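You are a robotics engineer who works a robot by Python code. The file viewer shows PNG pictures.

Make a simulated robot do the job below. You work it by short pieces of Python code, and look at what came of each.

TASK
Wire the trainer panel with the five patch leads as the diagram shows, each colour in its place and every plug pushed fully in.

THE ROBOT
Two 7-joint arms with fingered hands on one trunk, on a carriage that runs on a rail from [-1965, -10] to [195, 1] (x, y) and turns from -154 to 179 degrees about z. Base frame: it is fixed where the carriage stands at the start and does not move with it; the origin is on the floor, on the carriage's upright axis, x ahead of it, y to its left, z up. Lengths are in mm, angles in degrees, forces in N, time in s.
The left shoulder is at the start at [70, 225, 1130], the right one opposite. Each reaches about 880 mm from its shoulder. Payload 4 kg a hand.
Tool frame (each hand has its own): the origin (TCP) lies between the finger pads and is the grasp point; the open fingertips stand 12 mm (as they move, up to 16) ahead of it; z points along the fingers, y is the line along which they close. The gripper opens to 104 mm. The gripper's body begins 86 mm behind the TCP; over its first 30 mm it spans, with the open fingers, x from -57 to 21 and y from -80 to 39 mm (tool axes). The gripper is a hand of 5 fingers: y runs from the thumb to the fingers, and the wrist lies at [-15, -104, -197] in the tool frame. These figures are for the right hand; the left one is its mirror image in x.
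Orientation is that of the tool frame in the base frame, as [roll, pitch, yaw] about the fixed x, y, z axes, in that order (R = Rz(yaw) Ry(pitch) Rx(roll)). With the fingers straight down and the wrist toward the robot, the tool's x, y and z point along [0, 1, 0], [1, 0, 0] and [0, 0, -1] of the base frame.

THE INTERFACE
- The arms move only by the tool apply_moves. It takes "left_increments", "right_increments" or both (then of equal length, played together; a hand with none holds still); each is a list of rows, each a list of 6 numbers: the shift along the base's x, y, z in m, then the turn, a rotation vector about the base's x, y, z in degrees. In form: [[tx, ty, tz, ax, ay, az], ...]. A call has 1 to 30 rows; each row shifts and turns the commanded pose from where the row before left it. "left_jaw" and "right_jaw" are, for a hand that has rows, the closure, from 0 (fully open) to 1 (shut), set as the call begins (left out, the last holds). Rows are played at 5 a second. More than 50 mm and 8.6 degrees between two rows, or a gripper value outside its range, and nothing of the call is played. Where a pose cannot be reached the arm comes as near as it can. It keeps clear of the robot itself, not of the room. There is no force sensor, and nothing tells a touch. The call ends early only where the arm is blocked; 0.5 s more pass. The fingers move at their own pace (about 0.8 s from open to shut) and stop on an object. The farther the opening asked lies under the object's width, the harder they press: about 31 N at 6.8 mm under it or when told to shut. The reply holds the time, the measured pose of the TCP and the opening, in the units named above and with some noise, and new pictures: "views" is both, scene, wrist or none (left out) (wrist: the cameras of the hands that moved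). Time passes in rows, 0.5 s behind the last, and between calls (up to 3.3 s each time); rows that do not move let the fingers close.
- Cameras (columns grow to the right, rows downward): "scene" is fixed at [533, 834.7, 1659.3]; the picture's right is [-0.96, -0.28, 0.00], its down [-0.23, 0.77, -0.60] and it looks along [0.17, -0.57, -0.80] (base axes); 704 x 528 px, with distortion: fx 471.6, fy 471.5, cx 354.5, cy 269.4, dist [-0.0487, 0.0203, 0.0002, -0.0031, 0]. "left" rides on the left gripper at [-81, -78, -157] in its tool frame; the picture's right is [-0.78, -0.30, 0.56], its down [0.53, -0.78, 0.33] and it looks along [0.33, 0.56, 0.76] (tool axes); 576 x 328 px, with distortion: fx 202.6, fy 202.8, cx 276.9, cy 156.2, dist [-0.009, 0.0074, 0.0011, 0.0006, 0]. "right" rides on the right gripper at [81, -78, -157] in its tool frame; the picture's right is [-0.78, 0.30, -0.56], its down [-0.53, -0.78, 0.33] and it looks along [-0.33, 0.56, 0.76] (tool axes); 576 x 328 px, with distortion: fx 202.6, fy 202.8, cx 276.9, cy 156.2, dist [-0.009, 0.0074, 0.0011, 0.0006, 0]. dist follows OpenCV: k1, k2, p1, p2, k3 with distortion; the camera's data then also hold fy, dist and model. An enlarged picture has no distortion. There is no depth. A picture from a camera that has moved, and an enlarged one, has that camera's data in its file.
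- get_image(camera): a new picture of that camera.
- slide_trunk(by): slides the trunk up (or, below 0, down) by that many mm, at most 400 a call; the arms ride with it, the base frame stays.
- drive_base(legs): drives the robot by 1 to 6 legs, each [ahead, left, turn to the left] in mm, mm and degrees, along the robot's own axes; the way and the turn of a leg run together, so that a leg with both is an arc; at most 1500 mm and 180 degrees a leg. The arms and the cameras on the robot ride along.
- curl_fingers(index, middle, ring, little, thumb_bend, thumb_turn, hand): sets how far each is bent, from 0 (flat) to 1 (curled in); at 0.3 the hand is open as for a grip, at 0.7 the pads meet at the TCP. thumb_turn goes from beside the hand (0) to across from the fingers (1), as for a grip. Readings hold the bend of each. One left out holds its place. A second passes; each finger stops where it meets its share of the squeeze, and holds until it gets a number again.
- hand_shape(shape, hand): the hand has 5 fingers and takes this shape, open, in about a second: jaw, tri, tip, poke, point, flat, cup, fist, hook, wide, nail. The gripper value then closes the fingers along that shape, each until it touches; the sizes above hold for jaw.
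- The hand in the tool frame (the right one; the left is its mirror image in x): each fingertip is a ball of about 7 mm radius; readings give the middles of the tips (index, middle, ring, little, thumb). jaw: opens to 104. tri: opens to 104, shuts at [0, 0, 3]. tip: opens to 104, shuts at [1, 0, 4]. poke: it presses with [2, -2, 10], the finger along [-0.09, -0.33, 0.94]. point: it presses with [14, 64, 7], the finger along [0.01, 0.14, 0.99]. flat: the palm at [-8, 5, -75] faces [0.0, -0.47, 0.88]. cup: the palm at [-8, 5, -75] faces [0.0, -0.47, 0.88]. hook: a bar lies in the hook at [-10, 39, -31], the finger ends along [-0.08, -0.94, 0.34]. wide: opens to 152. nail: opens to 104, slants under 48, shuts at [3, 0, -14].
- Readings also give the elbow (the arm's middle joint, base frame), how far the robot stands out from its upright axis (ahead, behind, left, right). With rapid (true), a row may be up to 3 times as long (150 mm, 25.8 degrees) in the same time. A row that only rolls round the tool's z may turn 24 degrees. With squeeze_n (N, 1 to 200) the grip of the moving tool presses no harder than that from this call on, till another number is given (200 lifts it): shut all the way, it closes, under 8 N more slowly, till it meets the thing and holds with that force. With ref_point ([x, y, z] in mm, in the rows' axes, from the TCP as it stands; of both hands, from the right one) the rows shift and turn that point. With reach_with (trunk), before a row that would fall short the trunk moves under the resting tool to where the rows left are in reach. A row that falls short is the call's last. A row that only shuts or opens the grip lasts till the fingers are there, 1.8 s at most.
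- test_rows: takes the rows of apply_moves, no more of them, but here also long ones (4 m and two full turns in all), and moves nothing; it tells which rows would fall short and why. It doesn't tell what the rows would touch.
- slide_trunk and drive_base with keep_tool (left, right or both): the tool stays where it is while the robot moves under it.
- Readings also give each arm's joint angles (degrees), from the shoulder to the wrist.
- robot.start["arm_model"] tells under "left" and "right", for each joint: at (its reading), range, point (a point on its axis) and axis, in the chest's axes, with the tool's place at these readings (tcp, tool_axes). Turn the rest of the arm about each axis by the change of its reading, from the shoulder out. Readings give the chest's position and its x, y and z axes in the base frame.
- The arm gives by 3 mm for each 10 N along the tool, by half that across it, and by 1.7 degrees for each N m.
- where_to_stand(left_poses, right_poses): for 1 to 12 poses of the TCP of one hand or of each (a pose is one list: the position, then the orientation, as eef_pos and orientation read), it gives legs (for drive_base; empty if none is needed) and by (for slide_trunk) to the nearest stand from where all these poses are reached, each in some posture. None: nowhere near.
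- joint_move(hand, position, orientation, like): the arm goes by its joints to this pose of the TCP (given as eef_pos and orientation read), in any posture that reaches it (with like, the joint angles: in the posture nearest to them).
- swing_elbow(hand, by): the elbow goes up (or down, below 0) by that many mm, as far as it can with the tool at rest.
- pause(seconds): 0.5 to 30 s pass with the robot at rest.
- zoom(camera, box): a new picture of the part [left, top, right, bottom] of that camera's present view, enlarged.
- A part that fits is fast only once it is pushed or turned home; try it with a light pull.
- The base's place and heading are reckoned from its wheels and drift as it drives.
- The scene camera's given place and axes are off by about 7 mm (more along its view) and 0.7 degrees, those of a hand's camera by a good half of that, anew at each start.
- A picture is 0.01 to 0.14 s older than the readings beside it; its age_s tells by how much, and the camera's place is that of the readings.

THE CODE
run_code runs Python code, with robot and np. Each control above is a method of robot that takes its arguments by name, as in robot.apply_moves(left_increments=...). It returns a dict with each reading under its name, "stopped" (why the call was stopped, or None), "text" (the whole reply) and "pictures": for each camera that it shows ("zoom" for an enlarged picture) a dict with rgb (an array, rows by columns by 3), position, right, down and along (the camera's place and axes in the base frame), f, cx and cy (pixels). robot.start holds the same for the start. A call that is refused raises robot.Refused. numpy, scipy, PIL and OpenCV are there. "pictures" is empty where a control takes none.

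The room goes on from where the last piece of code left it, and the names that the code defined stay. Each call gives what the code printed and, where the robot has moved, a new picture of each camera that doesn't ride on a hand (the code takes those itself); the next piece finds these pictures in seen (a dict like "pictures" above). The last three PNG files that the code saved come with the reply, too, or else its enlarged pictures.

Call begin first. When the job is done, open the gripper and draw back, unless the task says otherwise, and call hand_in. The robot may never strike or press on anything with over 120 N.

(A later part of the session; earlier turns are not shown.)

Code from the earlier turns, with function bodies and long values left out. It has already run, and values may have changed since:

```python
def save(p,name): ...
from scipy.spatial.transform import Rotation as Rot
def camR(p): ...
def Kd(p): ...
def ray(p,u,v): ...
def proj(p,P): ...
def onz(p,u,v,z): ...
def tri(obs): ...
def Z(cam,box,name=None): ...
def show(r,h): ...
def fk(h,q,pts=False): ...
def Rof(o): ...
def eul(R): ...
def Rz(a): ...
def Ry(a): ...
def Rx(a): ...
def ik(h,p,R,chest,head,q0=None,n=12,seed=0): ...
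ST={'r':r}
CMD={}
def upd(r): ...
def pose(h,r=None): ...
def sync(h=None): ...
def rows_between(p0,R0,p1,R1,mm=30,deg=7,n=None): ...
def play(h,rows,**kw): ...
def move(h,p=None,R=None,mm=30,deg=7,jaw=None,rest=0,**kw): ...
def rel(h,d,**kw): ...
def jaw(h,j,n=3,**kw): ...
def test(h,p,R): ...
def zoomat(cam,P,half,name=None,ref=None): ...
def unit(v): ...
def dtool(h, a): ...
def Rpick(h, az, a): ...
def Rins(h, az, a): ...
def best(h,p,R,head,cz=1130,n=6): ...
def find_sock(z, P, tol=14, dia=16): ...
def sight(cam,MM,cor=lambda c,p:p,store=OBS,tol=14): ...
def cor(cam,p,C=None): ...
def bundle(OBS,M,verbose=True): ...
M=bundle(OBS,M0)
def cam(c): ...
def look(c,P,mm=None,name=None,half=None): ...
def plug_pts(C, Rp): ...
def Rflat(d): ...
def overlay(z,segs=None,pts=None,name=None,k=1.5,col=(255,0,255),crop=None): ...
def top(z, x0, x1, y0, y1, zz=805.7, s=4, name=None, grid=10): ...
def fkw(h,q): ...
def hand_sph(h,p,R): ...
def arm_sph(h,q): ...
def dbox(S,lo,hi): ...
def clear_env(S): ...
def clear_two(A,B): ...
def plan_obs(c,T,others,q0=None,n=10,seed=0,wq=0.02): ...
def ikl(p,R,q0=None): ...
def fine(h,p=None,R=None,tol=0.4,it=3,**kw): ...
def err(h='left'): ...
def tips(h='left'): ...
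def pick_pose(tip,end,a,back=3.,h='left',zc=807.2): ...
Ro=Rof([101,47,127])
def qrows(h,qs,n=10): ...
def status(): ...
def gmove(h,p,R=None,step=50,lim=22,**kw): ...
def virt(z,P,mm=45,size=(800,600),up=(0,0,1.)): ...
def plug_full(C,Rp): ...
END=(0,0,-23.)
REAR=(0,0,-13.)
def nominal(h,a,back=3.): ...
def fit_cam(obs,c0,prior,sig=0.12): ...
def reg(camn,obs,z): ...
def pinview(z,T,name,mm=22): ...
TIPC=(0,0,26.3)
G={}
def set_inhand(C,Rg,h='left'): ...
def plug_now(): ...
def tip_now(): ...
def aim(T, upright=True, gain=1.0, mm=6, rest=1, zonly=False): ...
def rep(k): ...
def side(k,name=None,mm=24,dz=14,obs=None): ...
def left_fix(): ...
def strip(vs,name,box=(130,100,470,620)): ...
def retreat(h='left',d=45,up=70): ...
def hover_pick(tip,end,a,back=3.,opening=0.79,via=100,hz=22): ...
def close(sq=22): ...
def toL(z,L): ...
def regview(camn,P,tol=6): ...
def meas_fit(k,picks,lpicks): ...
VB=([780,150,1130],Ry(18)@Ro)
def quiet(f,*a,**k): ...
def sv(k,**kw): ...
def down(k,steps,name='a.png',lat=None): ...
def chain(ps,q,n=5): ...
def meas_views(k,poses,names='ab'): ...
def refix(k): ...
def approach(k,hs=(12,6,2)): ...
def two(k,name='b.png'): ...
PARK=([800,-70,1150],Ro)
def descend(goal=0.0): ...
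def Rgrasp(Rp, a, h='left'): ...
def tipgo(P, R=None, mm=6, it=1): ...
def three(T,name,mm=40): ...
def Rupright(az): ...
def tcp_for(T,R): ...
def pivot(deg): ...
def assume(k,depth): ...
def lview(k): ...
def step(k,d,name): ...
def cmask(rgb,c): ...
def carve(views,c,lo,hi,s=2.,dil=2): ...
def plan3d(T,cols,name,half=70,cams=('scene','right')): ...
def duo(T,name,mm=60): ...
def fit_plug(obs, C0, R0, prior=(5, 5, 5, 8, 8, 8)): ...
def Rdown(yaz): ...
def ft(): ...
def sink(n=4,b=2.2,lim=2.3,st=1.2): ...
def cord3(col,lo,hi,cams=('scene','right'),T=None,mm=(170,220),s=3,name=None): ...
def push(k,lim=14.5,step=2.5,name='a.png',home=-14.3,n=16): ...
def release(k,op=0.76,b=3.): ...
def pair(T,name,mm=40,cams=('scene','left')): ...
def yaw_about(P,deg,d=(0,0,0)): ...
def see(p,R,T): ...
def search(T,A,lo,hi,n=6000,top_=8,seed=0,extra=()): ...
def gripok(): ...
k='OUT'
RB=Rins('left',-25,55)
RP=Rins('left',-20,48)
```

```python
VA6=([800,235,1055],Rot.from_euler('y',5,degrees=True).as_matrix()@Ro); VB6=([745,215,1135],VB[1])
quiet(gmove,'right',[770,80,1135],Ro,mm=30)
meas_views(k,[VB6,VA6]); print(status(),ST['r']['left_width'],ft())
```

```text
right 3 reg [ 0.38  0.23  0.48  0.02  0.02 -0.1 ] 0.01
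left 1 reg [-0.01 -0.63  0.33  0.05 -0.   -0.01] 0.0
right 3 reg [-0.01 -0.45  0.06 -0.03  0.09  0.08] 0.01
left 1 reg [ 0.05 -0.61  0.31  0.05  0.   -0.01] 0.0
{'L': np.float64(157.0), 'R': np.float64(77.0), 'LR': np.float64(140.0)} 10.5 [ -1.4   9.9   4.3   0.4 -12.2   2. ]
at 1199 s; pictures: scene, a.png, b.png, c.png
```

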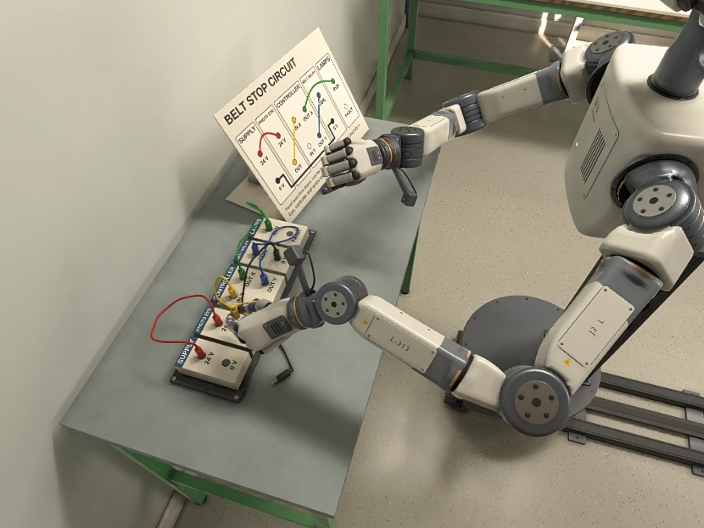

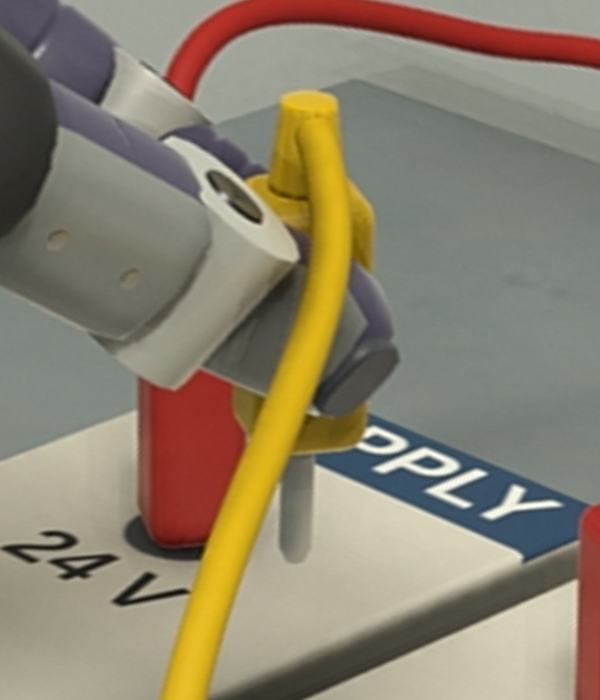

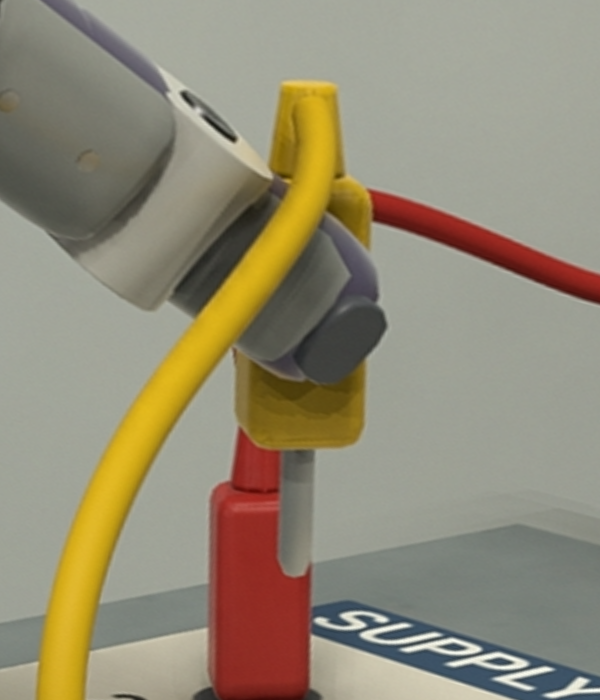

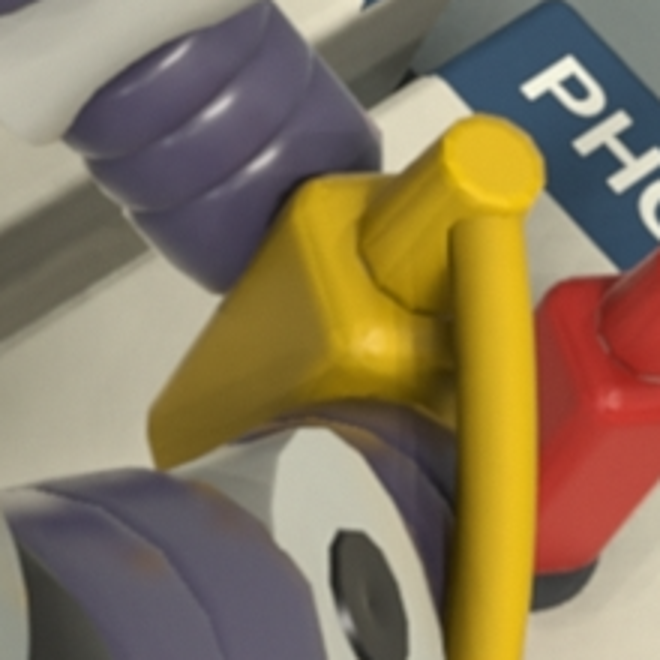

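```python
meas_fit(k,[[(296,550,TIPC),(309,101,END)],[(294,561,TIPC),(309,85,END)]],[(492,165,END),(430,253,REAR)])
d=G['R'][:,2]; print('a',np.degrees(np.arctan2(d[0],d[2])),d,'offset of grip from axis', G['R'].T@(np.array(ST['r']['left_fingertips'])[[0,4]].mean(0)-G['C']))
approach(k,hs=(18,9,3)); print(status(),ft()); look('scene',[880,450,860],mm=100,name='c.png')
```

```text
res [0.31 0.14 0.44 0.13 0.32 0.52]
tip [ 0.99  3.99 36.23] tilt [0.19 2.68] cmd err [-5.25  0.13  5.65] w 10.5
a 55.65242195256296 [0.82 0.05 0.56] offset of grip from axis [ 3.19 -0.69 -4.38]
1 tip [ 0.76  0.31 17.78] tilt [0.04 0.25] cmd err [-5.58  0.04  5.97] w 10.5
1 tip [-0.47 -0.16  8.48] tilt [0.14 0.16] cmd err [-5.71  0.15  5.55] w 10.5
1 tip [ 0.43 -0.22  1.94] tilt [0.03 0.18] cmd err [-5.69  0.19  5.93] w 10.5
{'L': np.float64(128.0), 'R': np.float64(77.0), 'LR': np.float64(147.0)} [ -1.4   9.9   4.3   0.4 -12.2   2. ]
at 1201 s; pictures: scene, a.png, b.png, c.png
```

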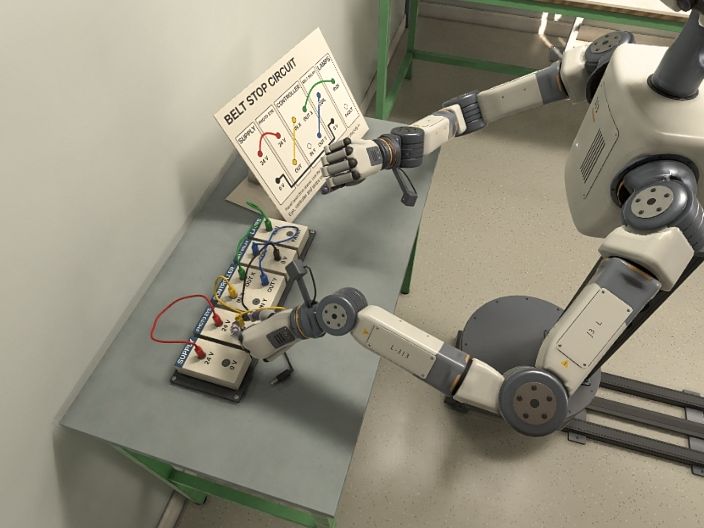

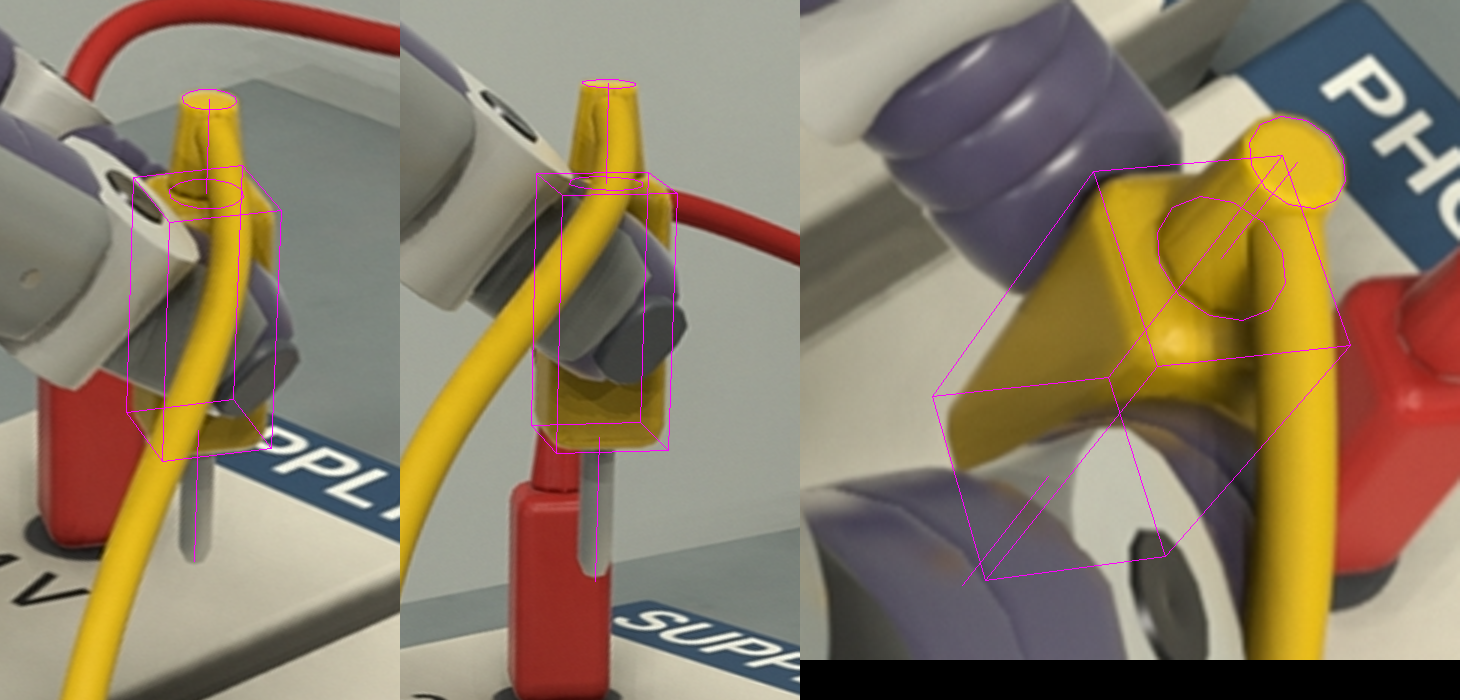

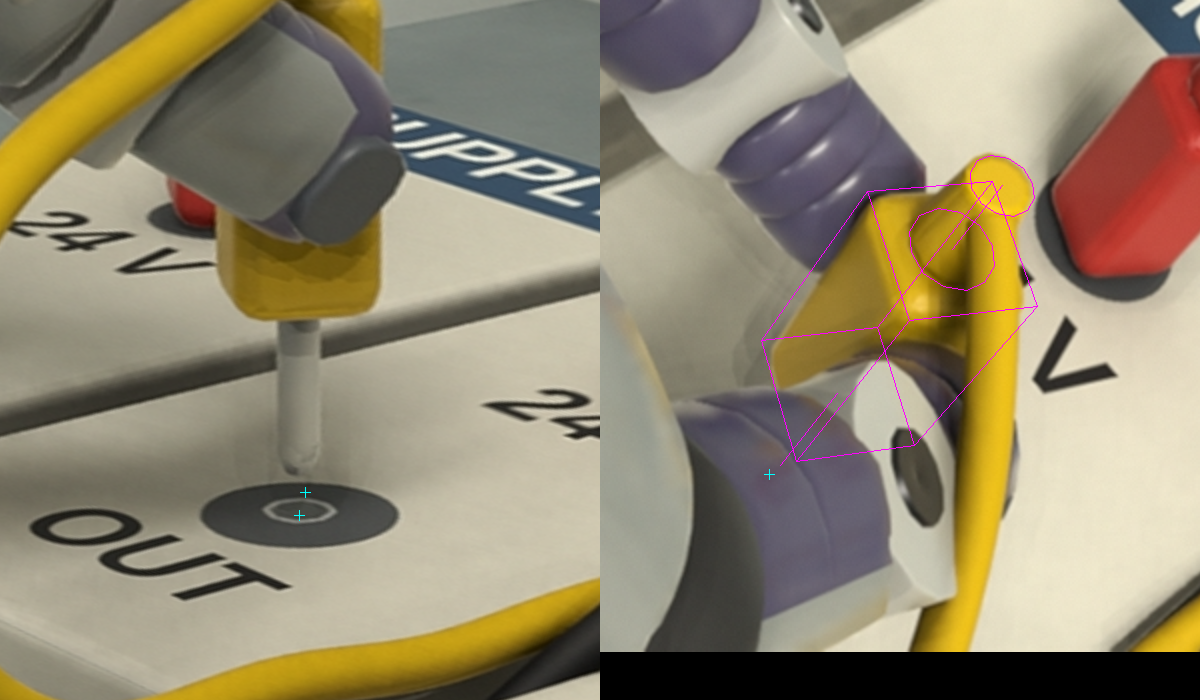

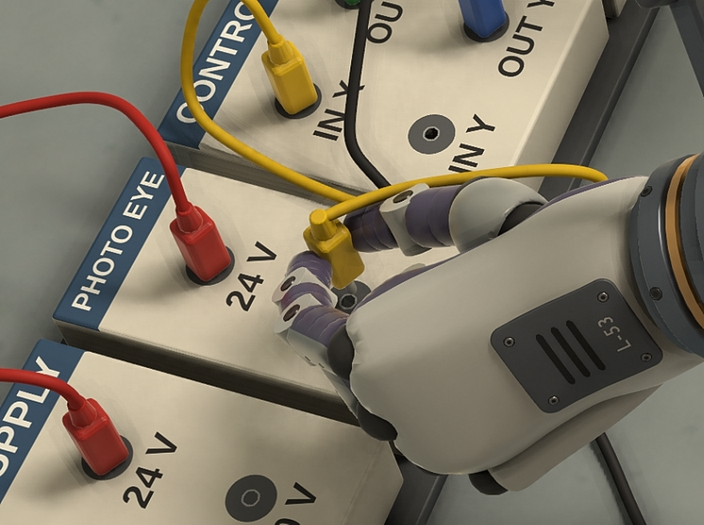

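```python
vs=[]
for d in ([0.2,0.3,-1.8],[0,0,-1.5],[0,0,-1.5],[0,0,-1.5]):
    quiet(rel,'left',d,mm=1,rest=1); rep(k); vs.append(sv(k))
strip(vs,'a.png'); print(ft())
```

```text
tip [ 0.71 -1.61  1.33] tilt [-0.    0.38] cmd err [-5.59 -1.61  7.13] w 10.5
tip [ 0.17 -1.21 -2.17] tilt [-0.07  0.22] cmd err [-6.09 -1.11  5.13] w 10.5
tip [ 0.97 -0.71 -2.27] tilt [-0.07  0.22] cmd err [-5.29 -0.61  6.53] w 10.5
tip [ 0.79 -0.67 -2.77] tilt [-0.05  0.27] cmd err [-5.49 -0.61  7.53] w 10.6
[ -1.4   9.9   4.3   0.4 -12.2   2. ]
at 1204 s; pictures: scene, a.png
```

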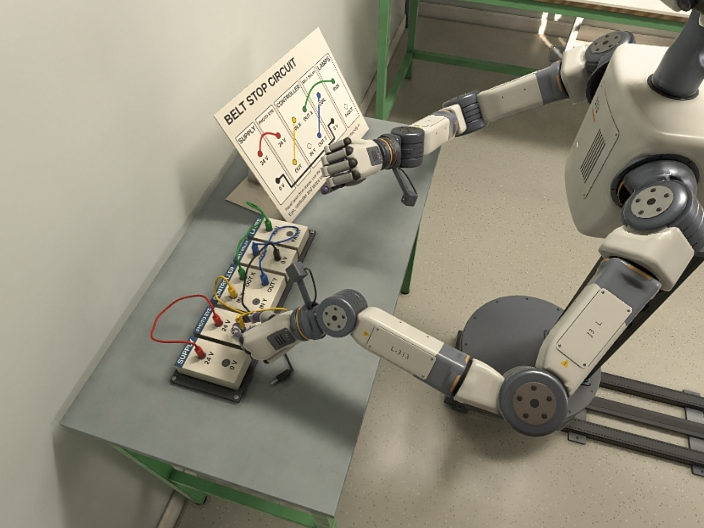

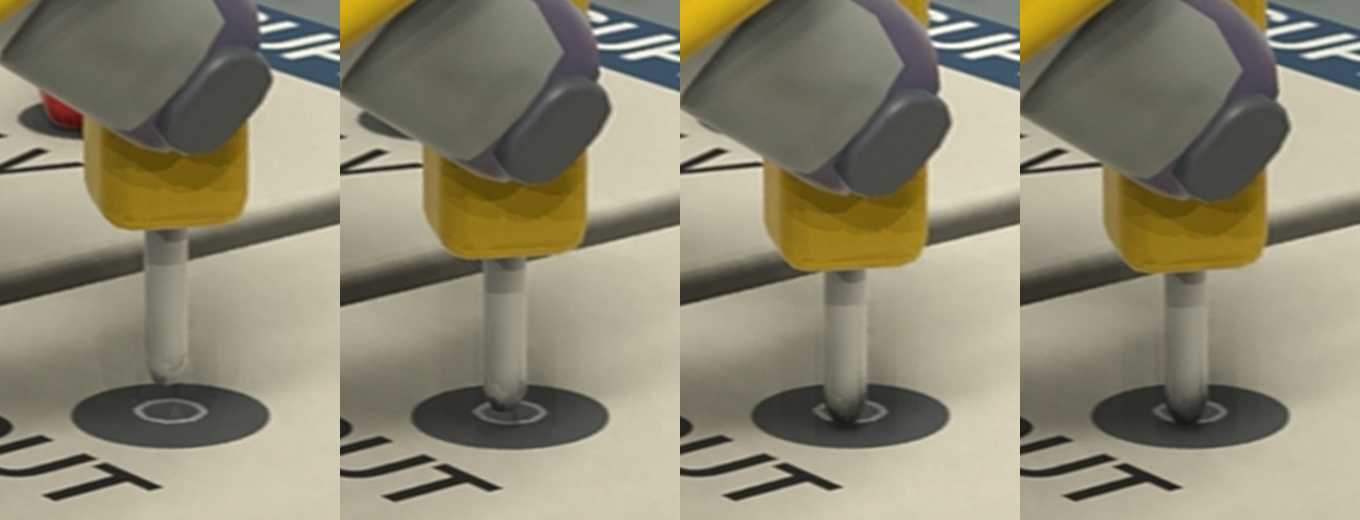

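```python
vs=[]; quiet(rel,'left',[0,0,2.5],mm=2,rest=1)
for d in ([1.4,1.3,0],[0,0,-1.5],[0,0,-1.5],[0,0,-1.2]):
    quiet(rel,'left',d,mm=1,rest=1); rep(k); vs.append(sv(k))
strip(vs,'a.png'); print(ft())
```

```text
tip [ 1.88  1.32 -3.27] tilt [-0.05  0.27] cmd err [-5.79  0.09  4.53] w 10.6
tip [ 1.88  0.01 -4.77] tilt [-0.04  0.27] cmd err [-5.79 -1.21  4.53] w 10.6
tip [ 2.32  1.32 -4.55] tilt [0.16 0.25] cmd err [-5.49  0.09  6.23] w 10.6
tip [ 2.42  1.32 -6.25] tilt [0.16 0.25] cmd err [-5.39  0.09  5.73] w 10.6
[ -1.4   9.9   4.3   0.4 -12.2   2. ]
at 1208 s; pictures: scene, a.png
```

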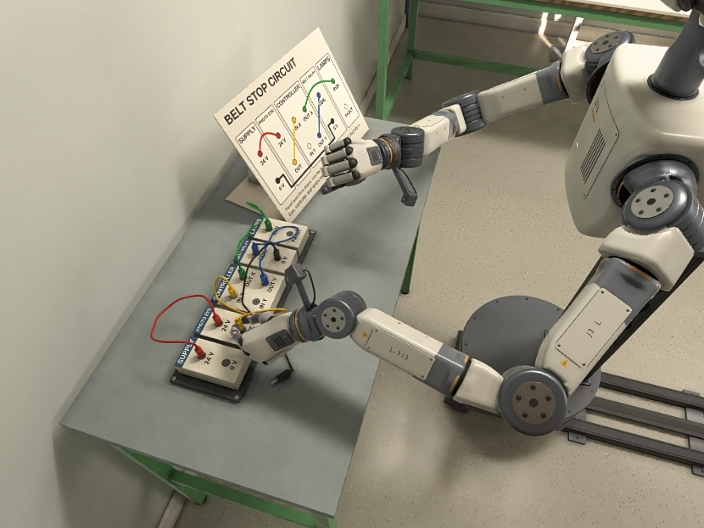

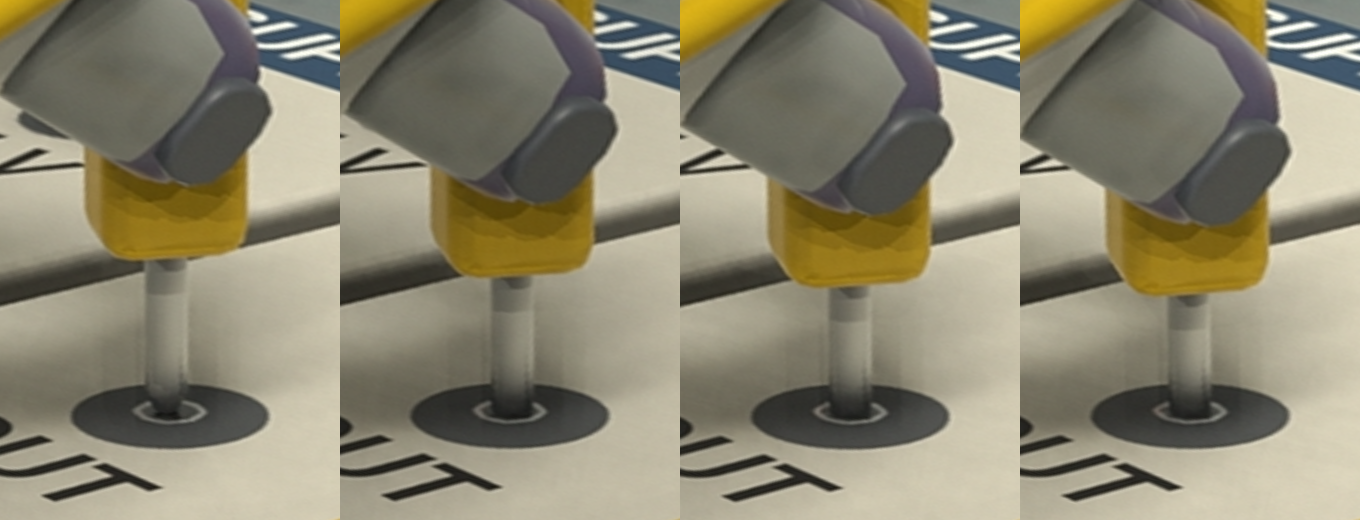

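```python
quiet(rel,'left',[0,0,-1.4],mm=1,rest=1); vs=[sv(k)]
for i in range(3):
    pivot(3.6); vs.append(sv(k)); print(ST['r']['left_width'],ft(),err()[0])
strip(vs,'a.png'); assume(k,4.5); lview(k); two(k); print(status())
```

```text
6.8 [ -1.1  10.1   3.9   0.  -12.3   3.7] [-5.39 -0.07  6.83]
7.1 [ -2.6  10.9   4.5   0.  -12.3   3.7] [-5.4  -0.13  6.53]
8.1 [ -0.8   9.6   3.8   0.  -12.3   3.7] [-5.42 -0.18  6.45]
{'L': np.float64(149.0), 'R': np.float64(77.0), 'LR': np.float64(137.0)}
at 1212 s; pictures: scene, a.png, b.png
```

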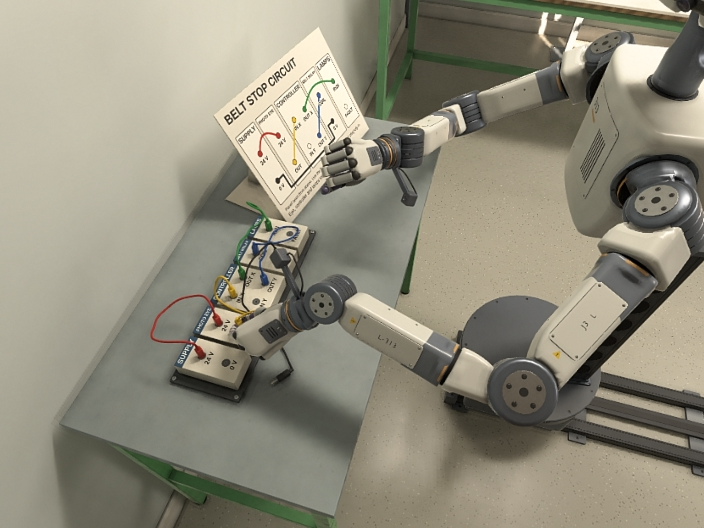

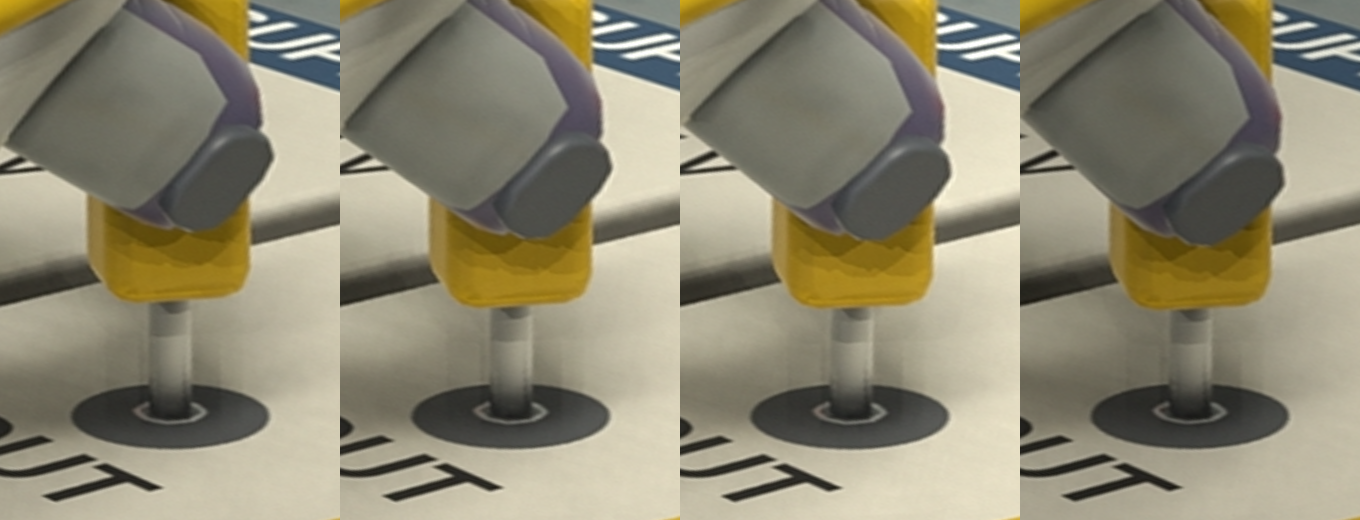

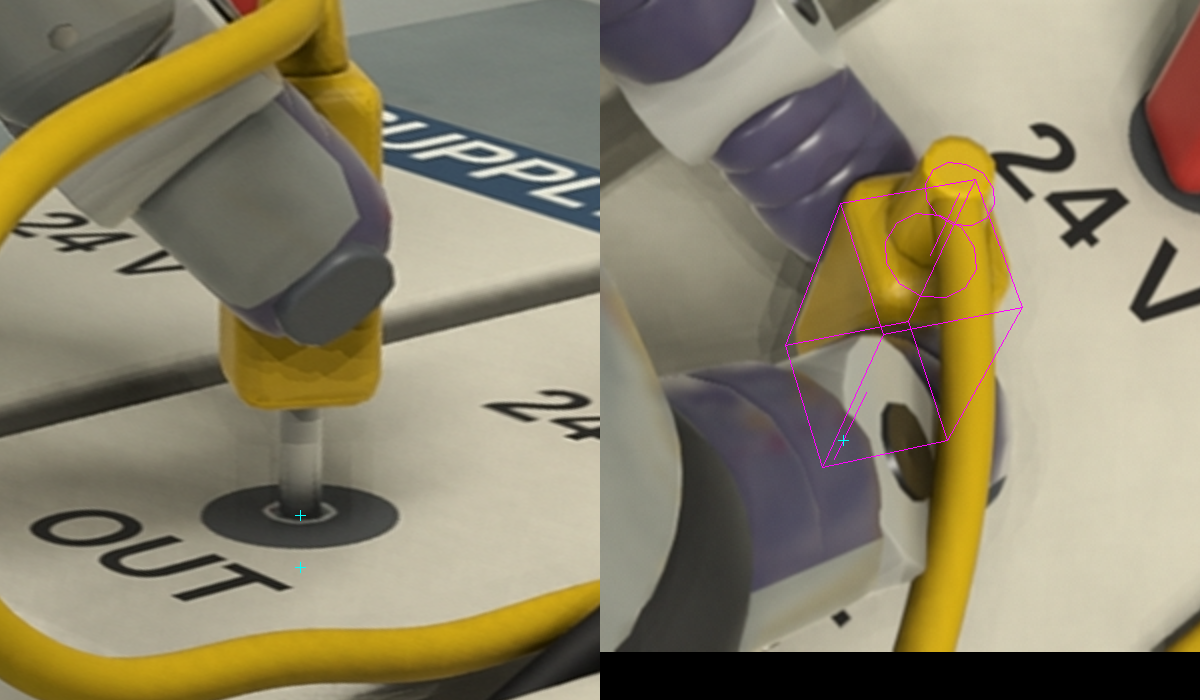

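```python
quiet(rel,'left',[-0.5,-0.7,0],rest=1); assume(k,4.5); jaw('left',1.0,n=3,squeeze_n=21); print(ST['r']['left_width'],ft(),gripok())
if gripok(): push(k,lim=18,home=-15,n=4,step=2.3)
lview(k); two(k)
```

```text
6.0 [ -0.8  10.4   4.1   0.6 -10.3   3.1] True
tip [ 0.69 -0.81 -5.9 ] tilt [-0.  0.] cmd err [-6.32 -0.98  6.75] w 4.7
tip [ 0.69 -0.61 -8.2 ] tilt [-0.  0.] cmd err [-6.32 -0.78  6.75] w 4.5
tip [-1.22 -0.7  -7.48] tilt [ 0.16 -0.14] cmd err [-8.32 -0.78  9.75] w 4.6
tip [ 0.2  -0.81 -9.35] tilt [ 0.37 -0.15] cmd err [-7.02 -0.88 10.15] w 4.6
[ -2.   10.    3.7   0.4 -10.    3.2]
at 1217 s; pictures: scene, a.png, b.png
```

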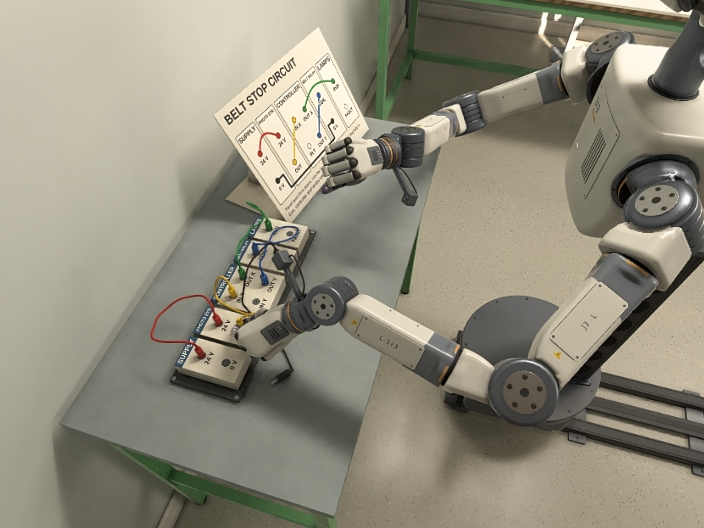

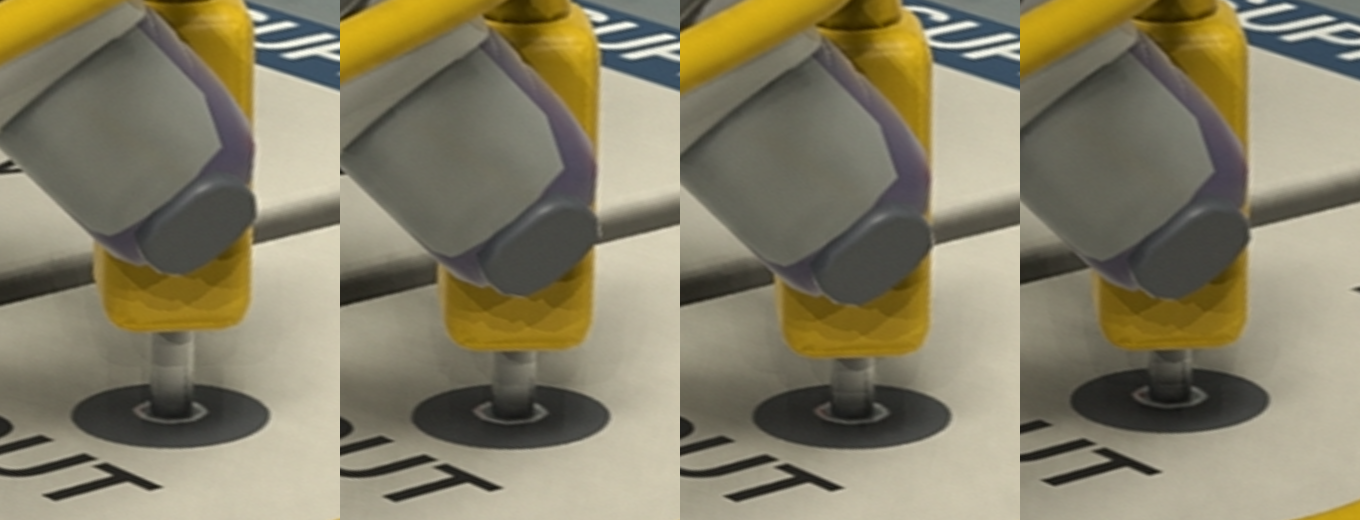

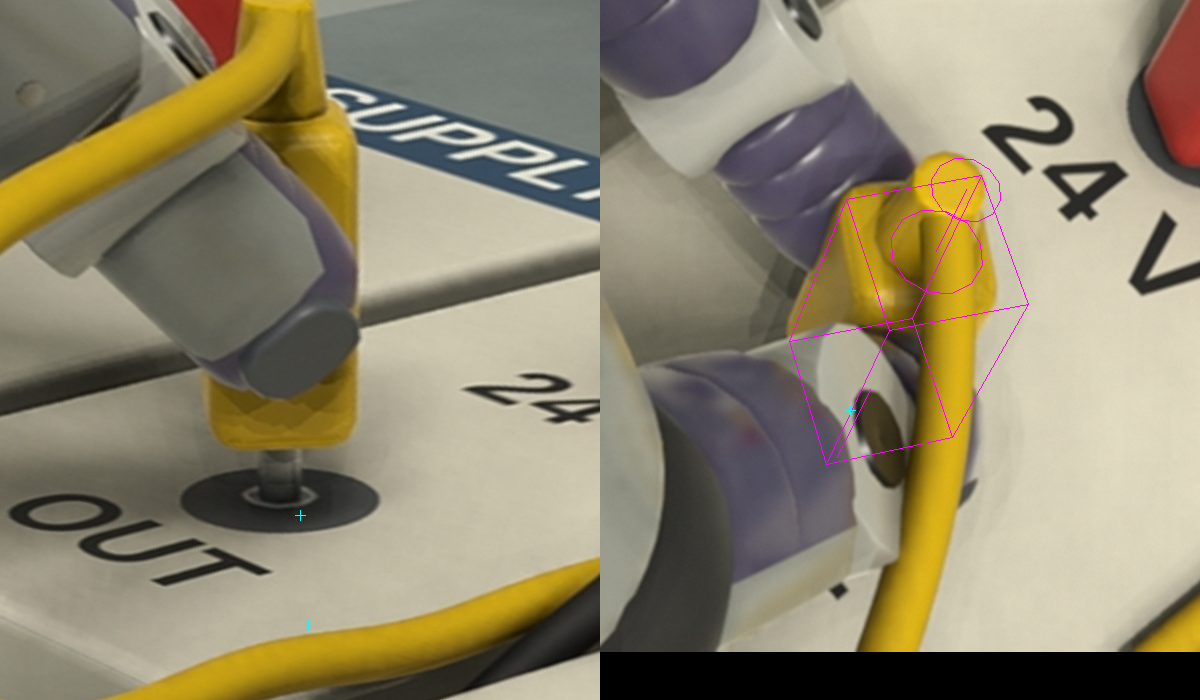

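```python
quiet(rel,'left',[0.7,0,0]); assume(k,9.0); push(k,lim=19,home=-14.3,n=7,step=2.2); lview(k); two(k)
```

```text
tip [ 1.32  0.78 -7.88] tilt [ 0.21 -0.01] cmd err [-6.42 -0.08 13.45] w 4.6
tip [  0.     0.75 -11.18] tilt [ 0.18 -0.08] cmd err [-7.72 -0.08 12.35] w 4.6
tip [  0.84   0.39 -11.86] tilt [ 0.42 -0.02] cmd err [-7.02 -0.48 13.85] w 4.6
tip [  0.06   1.34 -15.87] tilt [ 0.28 -0.11] cmd err [-7.72  0.52 12.05] w 4.6
tip [  0.09   1.5  -16.17] tilt [0.33 0.01] cmd err [-7.72  0.62 13.95] w 4.6
bottomed
[ -2.   10.    3.7  -0.1 -10.1   3.1]
at 1221 s; pictures: scene, a.png, b.png
```

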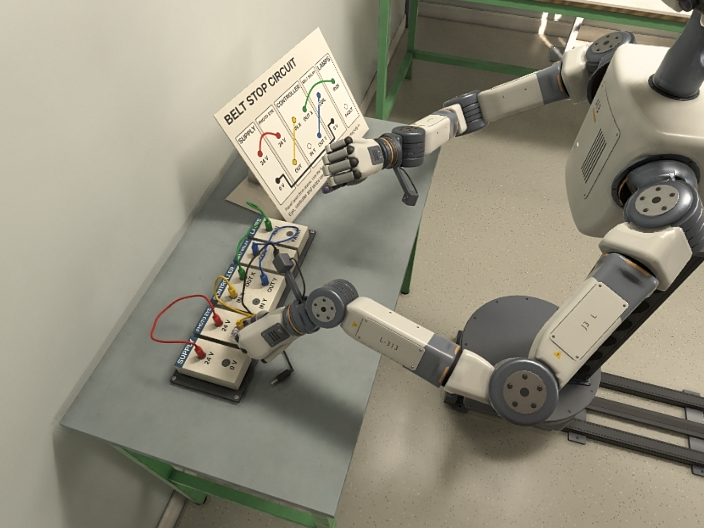

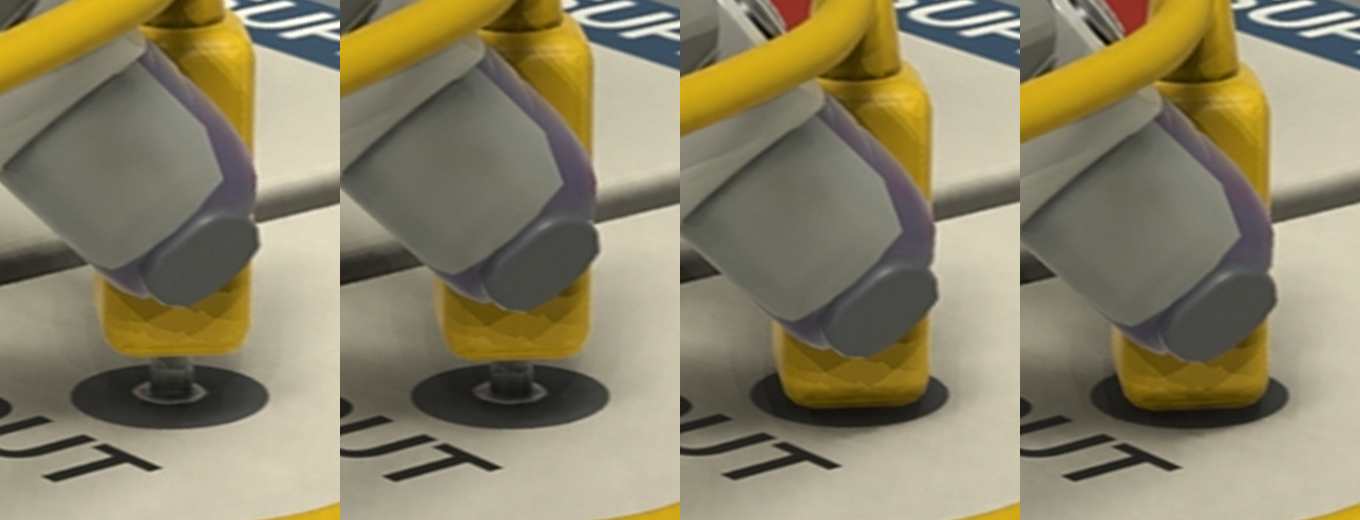

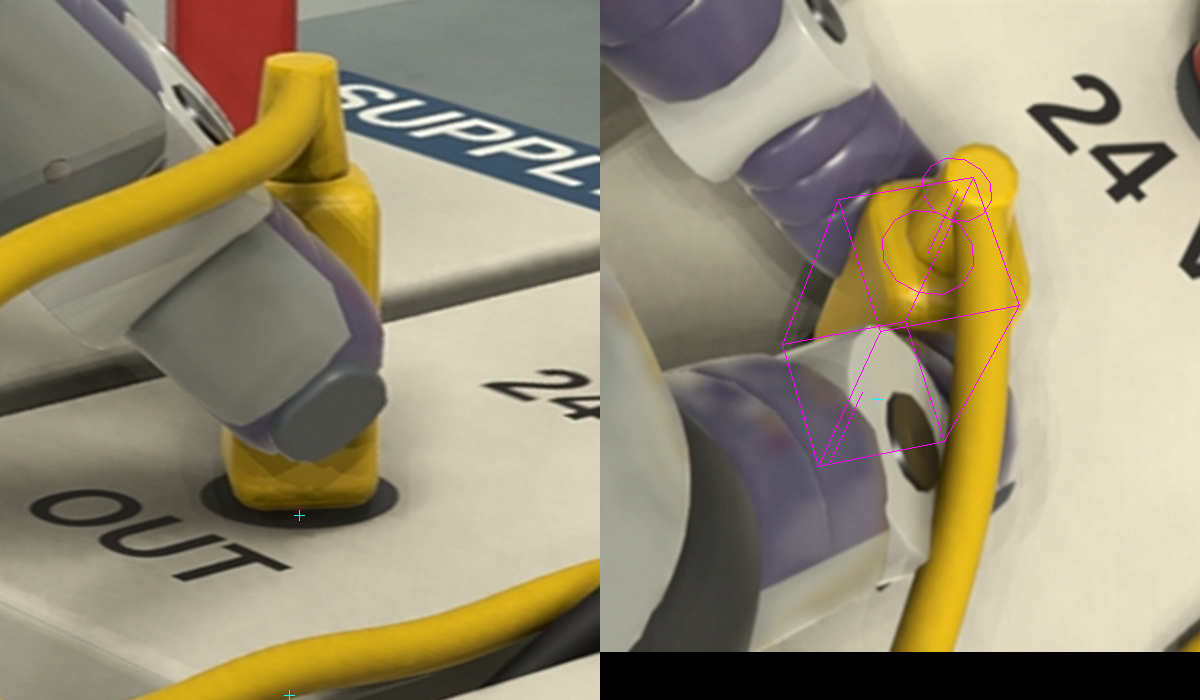

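```python
v0=sv(k); quiet(rel,'left',[0,0,-2.2],mm=1,rest=1); rep(k); v1=sv(k); strip([v0,v1],'c.png')
release(k,op=0.78,b=5.5)
quiet(rel,'left',[-15,15,10],mm=10,rest=1); look('scene',[860,450,860],mm=130,name='b.png'); print(status())
```

```text
tip [  0.09   1.26 -16.34] tilt [ 0.52 -0.06] cmd err [-7.82  0.42 15.95] w 4.6
tip [  1.99   0.87 -14.7 ] tilt [-0.03 -0.06] cmd err [-5.62  0.02  7.2 ] w 4.6
tip [  1.52   0.72 -12.93] tilt [-0.3   0.05] cmd err [-5.92 -0.18  6.  ] w 3.9
{'L': np.float64(175.0), 'R': np.float64(77.0), 'LR': np.float64(162.0)}
at 1229 s; pictures: scene, c.png, a.png, b.png
```

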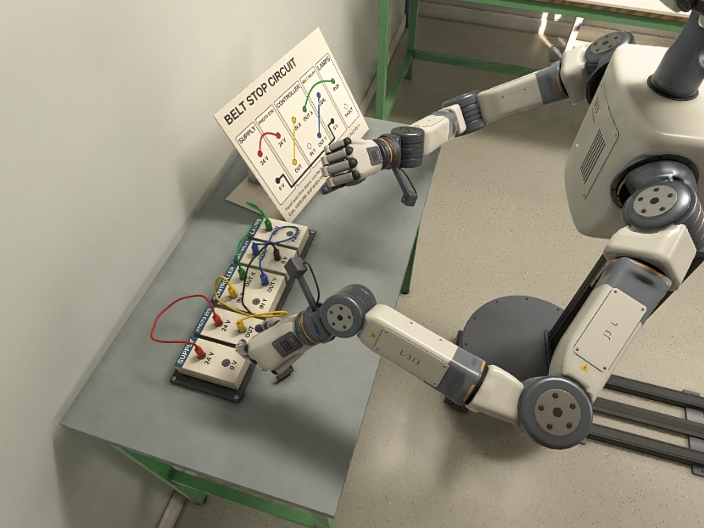

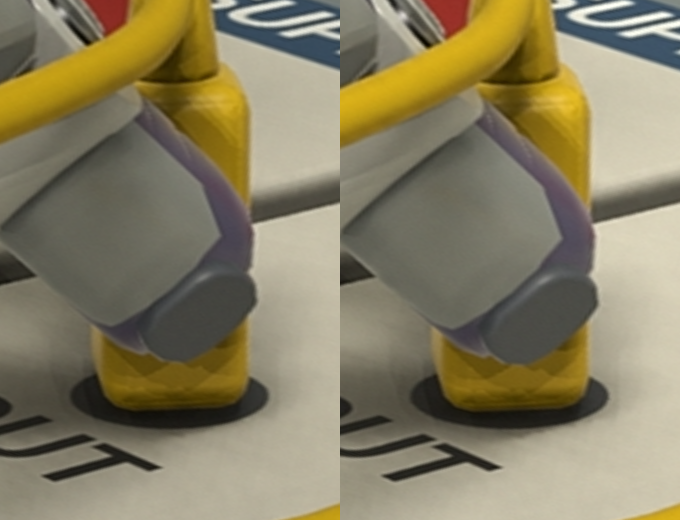

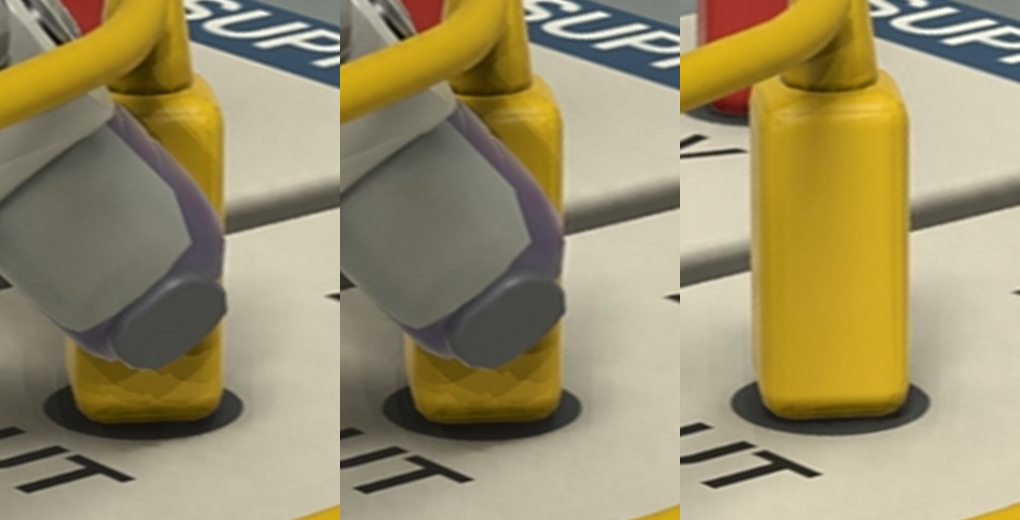

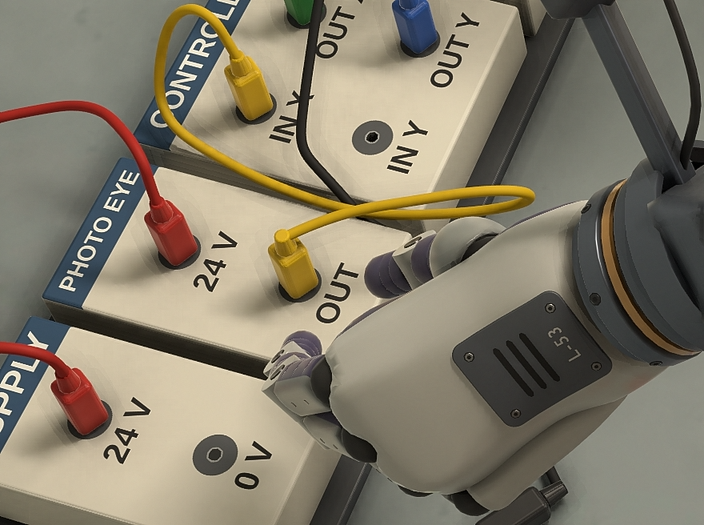

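```python
quiet(gmove,'left',CMD['left'][0]+[-25,15,70],mm=15,rest=1)
quiet(gmove,'right',[790,100,1120],Ro,mm=30); quiet(gmove,'right',*PARK,mm=30)
quiet(gmove,'left',[700,380,1020],Rpick('left',50,55),mm=30,deg=6,rest=1); print(status())
z=look('scene',[820,470,820],mm=130); top(z,730,910,380,560,name='a.png',s=5); save(z,'b.png'); look('left',[810,460,820],mm=130,name='c.png')
```

```text
{'L': np.float64(287.0), 'R': np.float64(212.0), 'LR': np.float64(371.0)}
at 1247 s; pictures: scene, a.png, b.png, c.png
```

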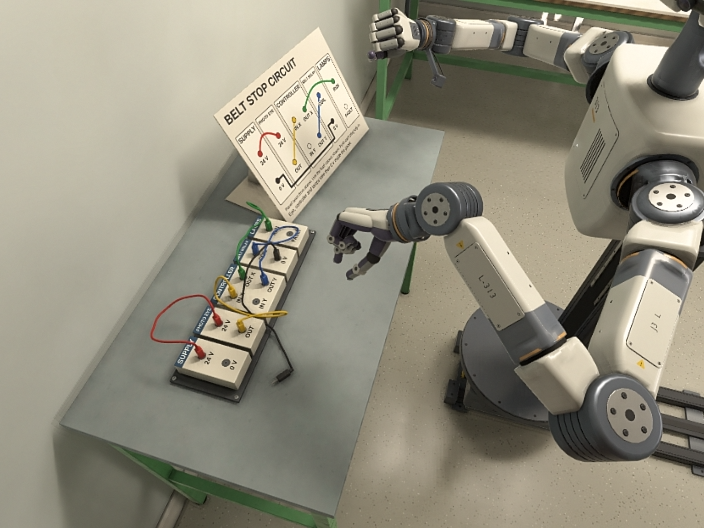

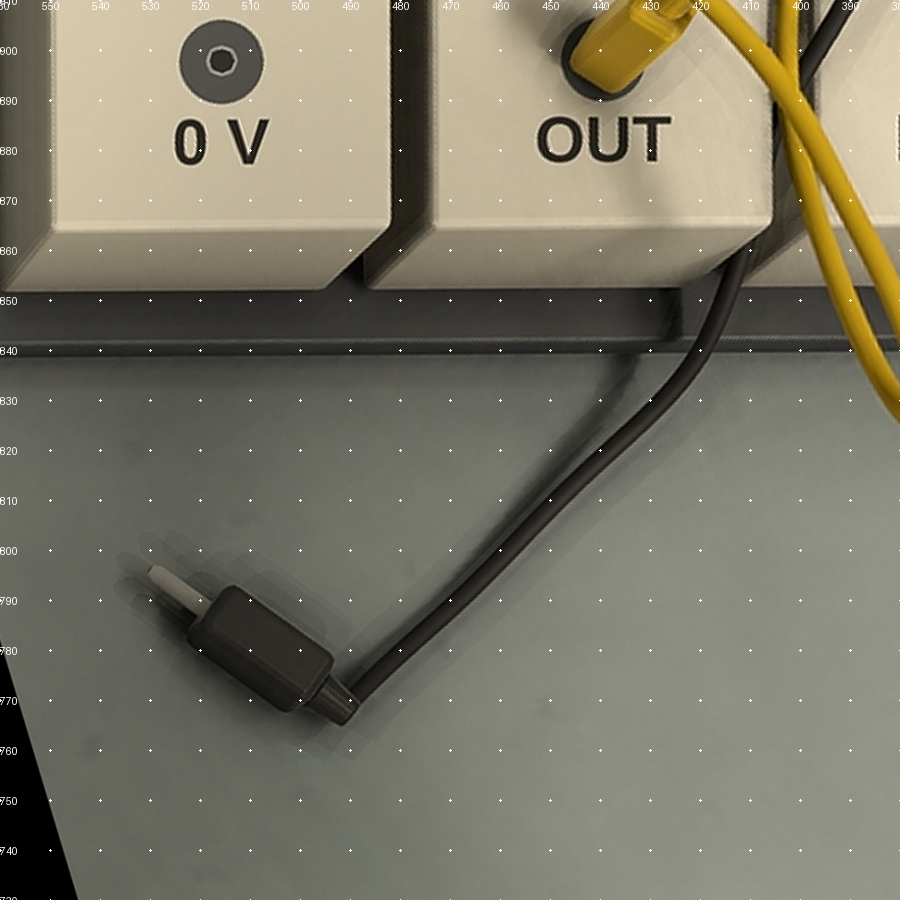

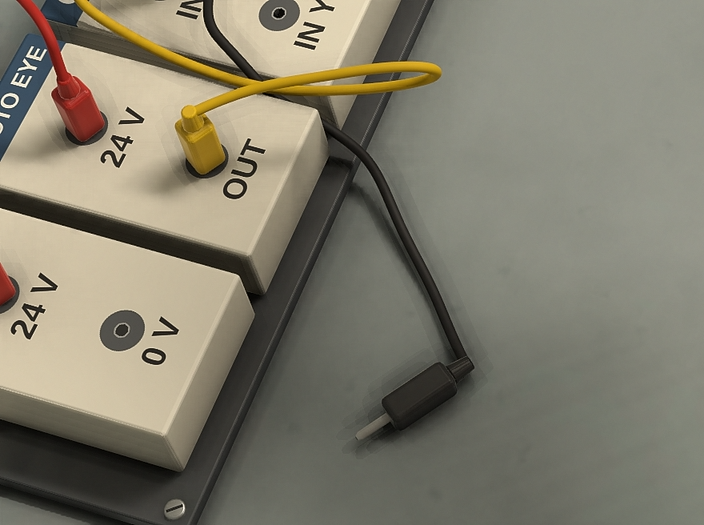

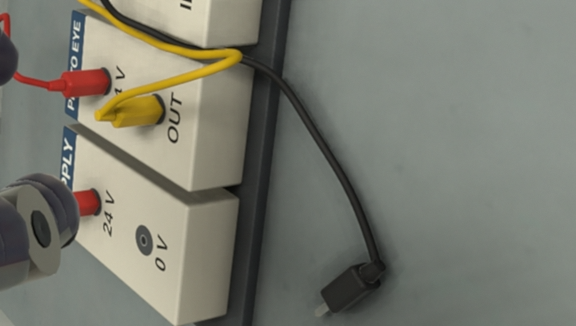

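```python
k='S0'; tip=[796.3,530.5]; end=[767,489.7]
pp,Rp=pick_pose(np.array(tip),np.array(end),42,3.); q=ikl(pp,Rp); print(q,'cam',(pp+Rp@np.array([-81,-78,-157.])).round(),clear_env(arm_sph('left',q)[4:]).min(1).round())
quiet(hover_pick,tip,end,42,back=3.,opening=0.80); print(status(),pose('left')[0]-G['pp'],ST['r']['left_joint angles'])
```

```text
[ 40.  62. -54.  94.  25. -36.  -9.] cam [614. 410. 855.] [ 25. 196. 377. 464.]
{'L': np.float64(54.0), 'R': np.float64(211.0), 'LR': np.float64(488.0)} [ 0.28  1.14 28.22] [49.7, 65.3, -63.5, 96.7, 27.3, -36.2, -5.0]
at 1253 s; pictures: scene, a.png, b.png
```

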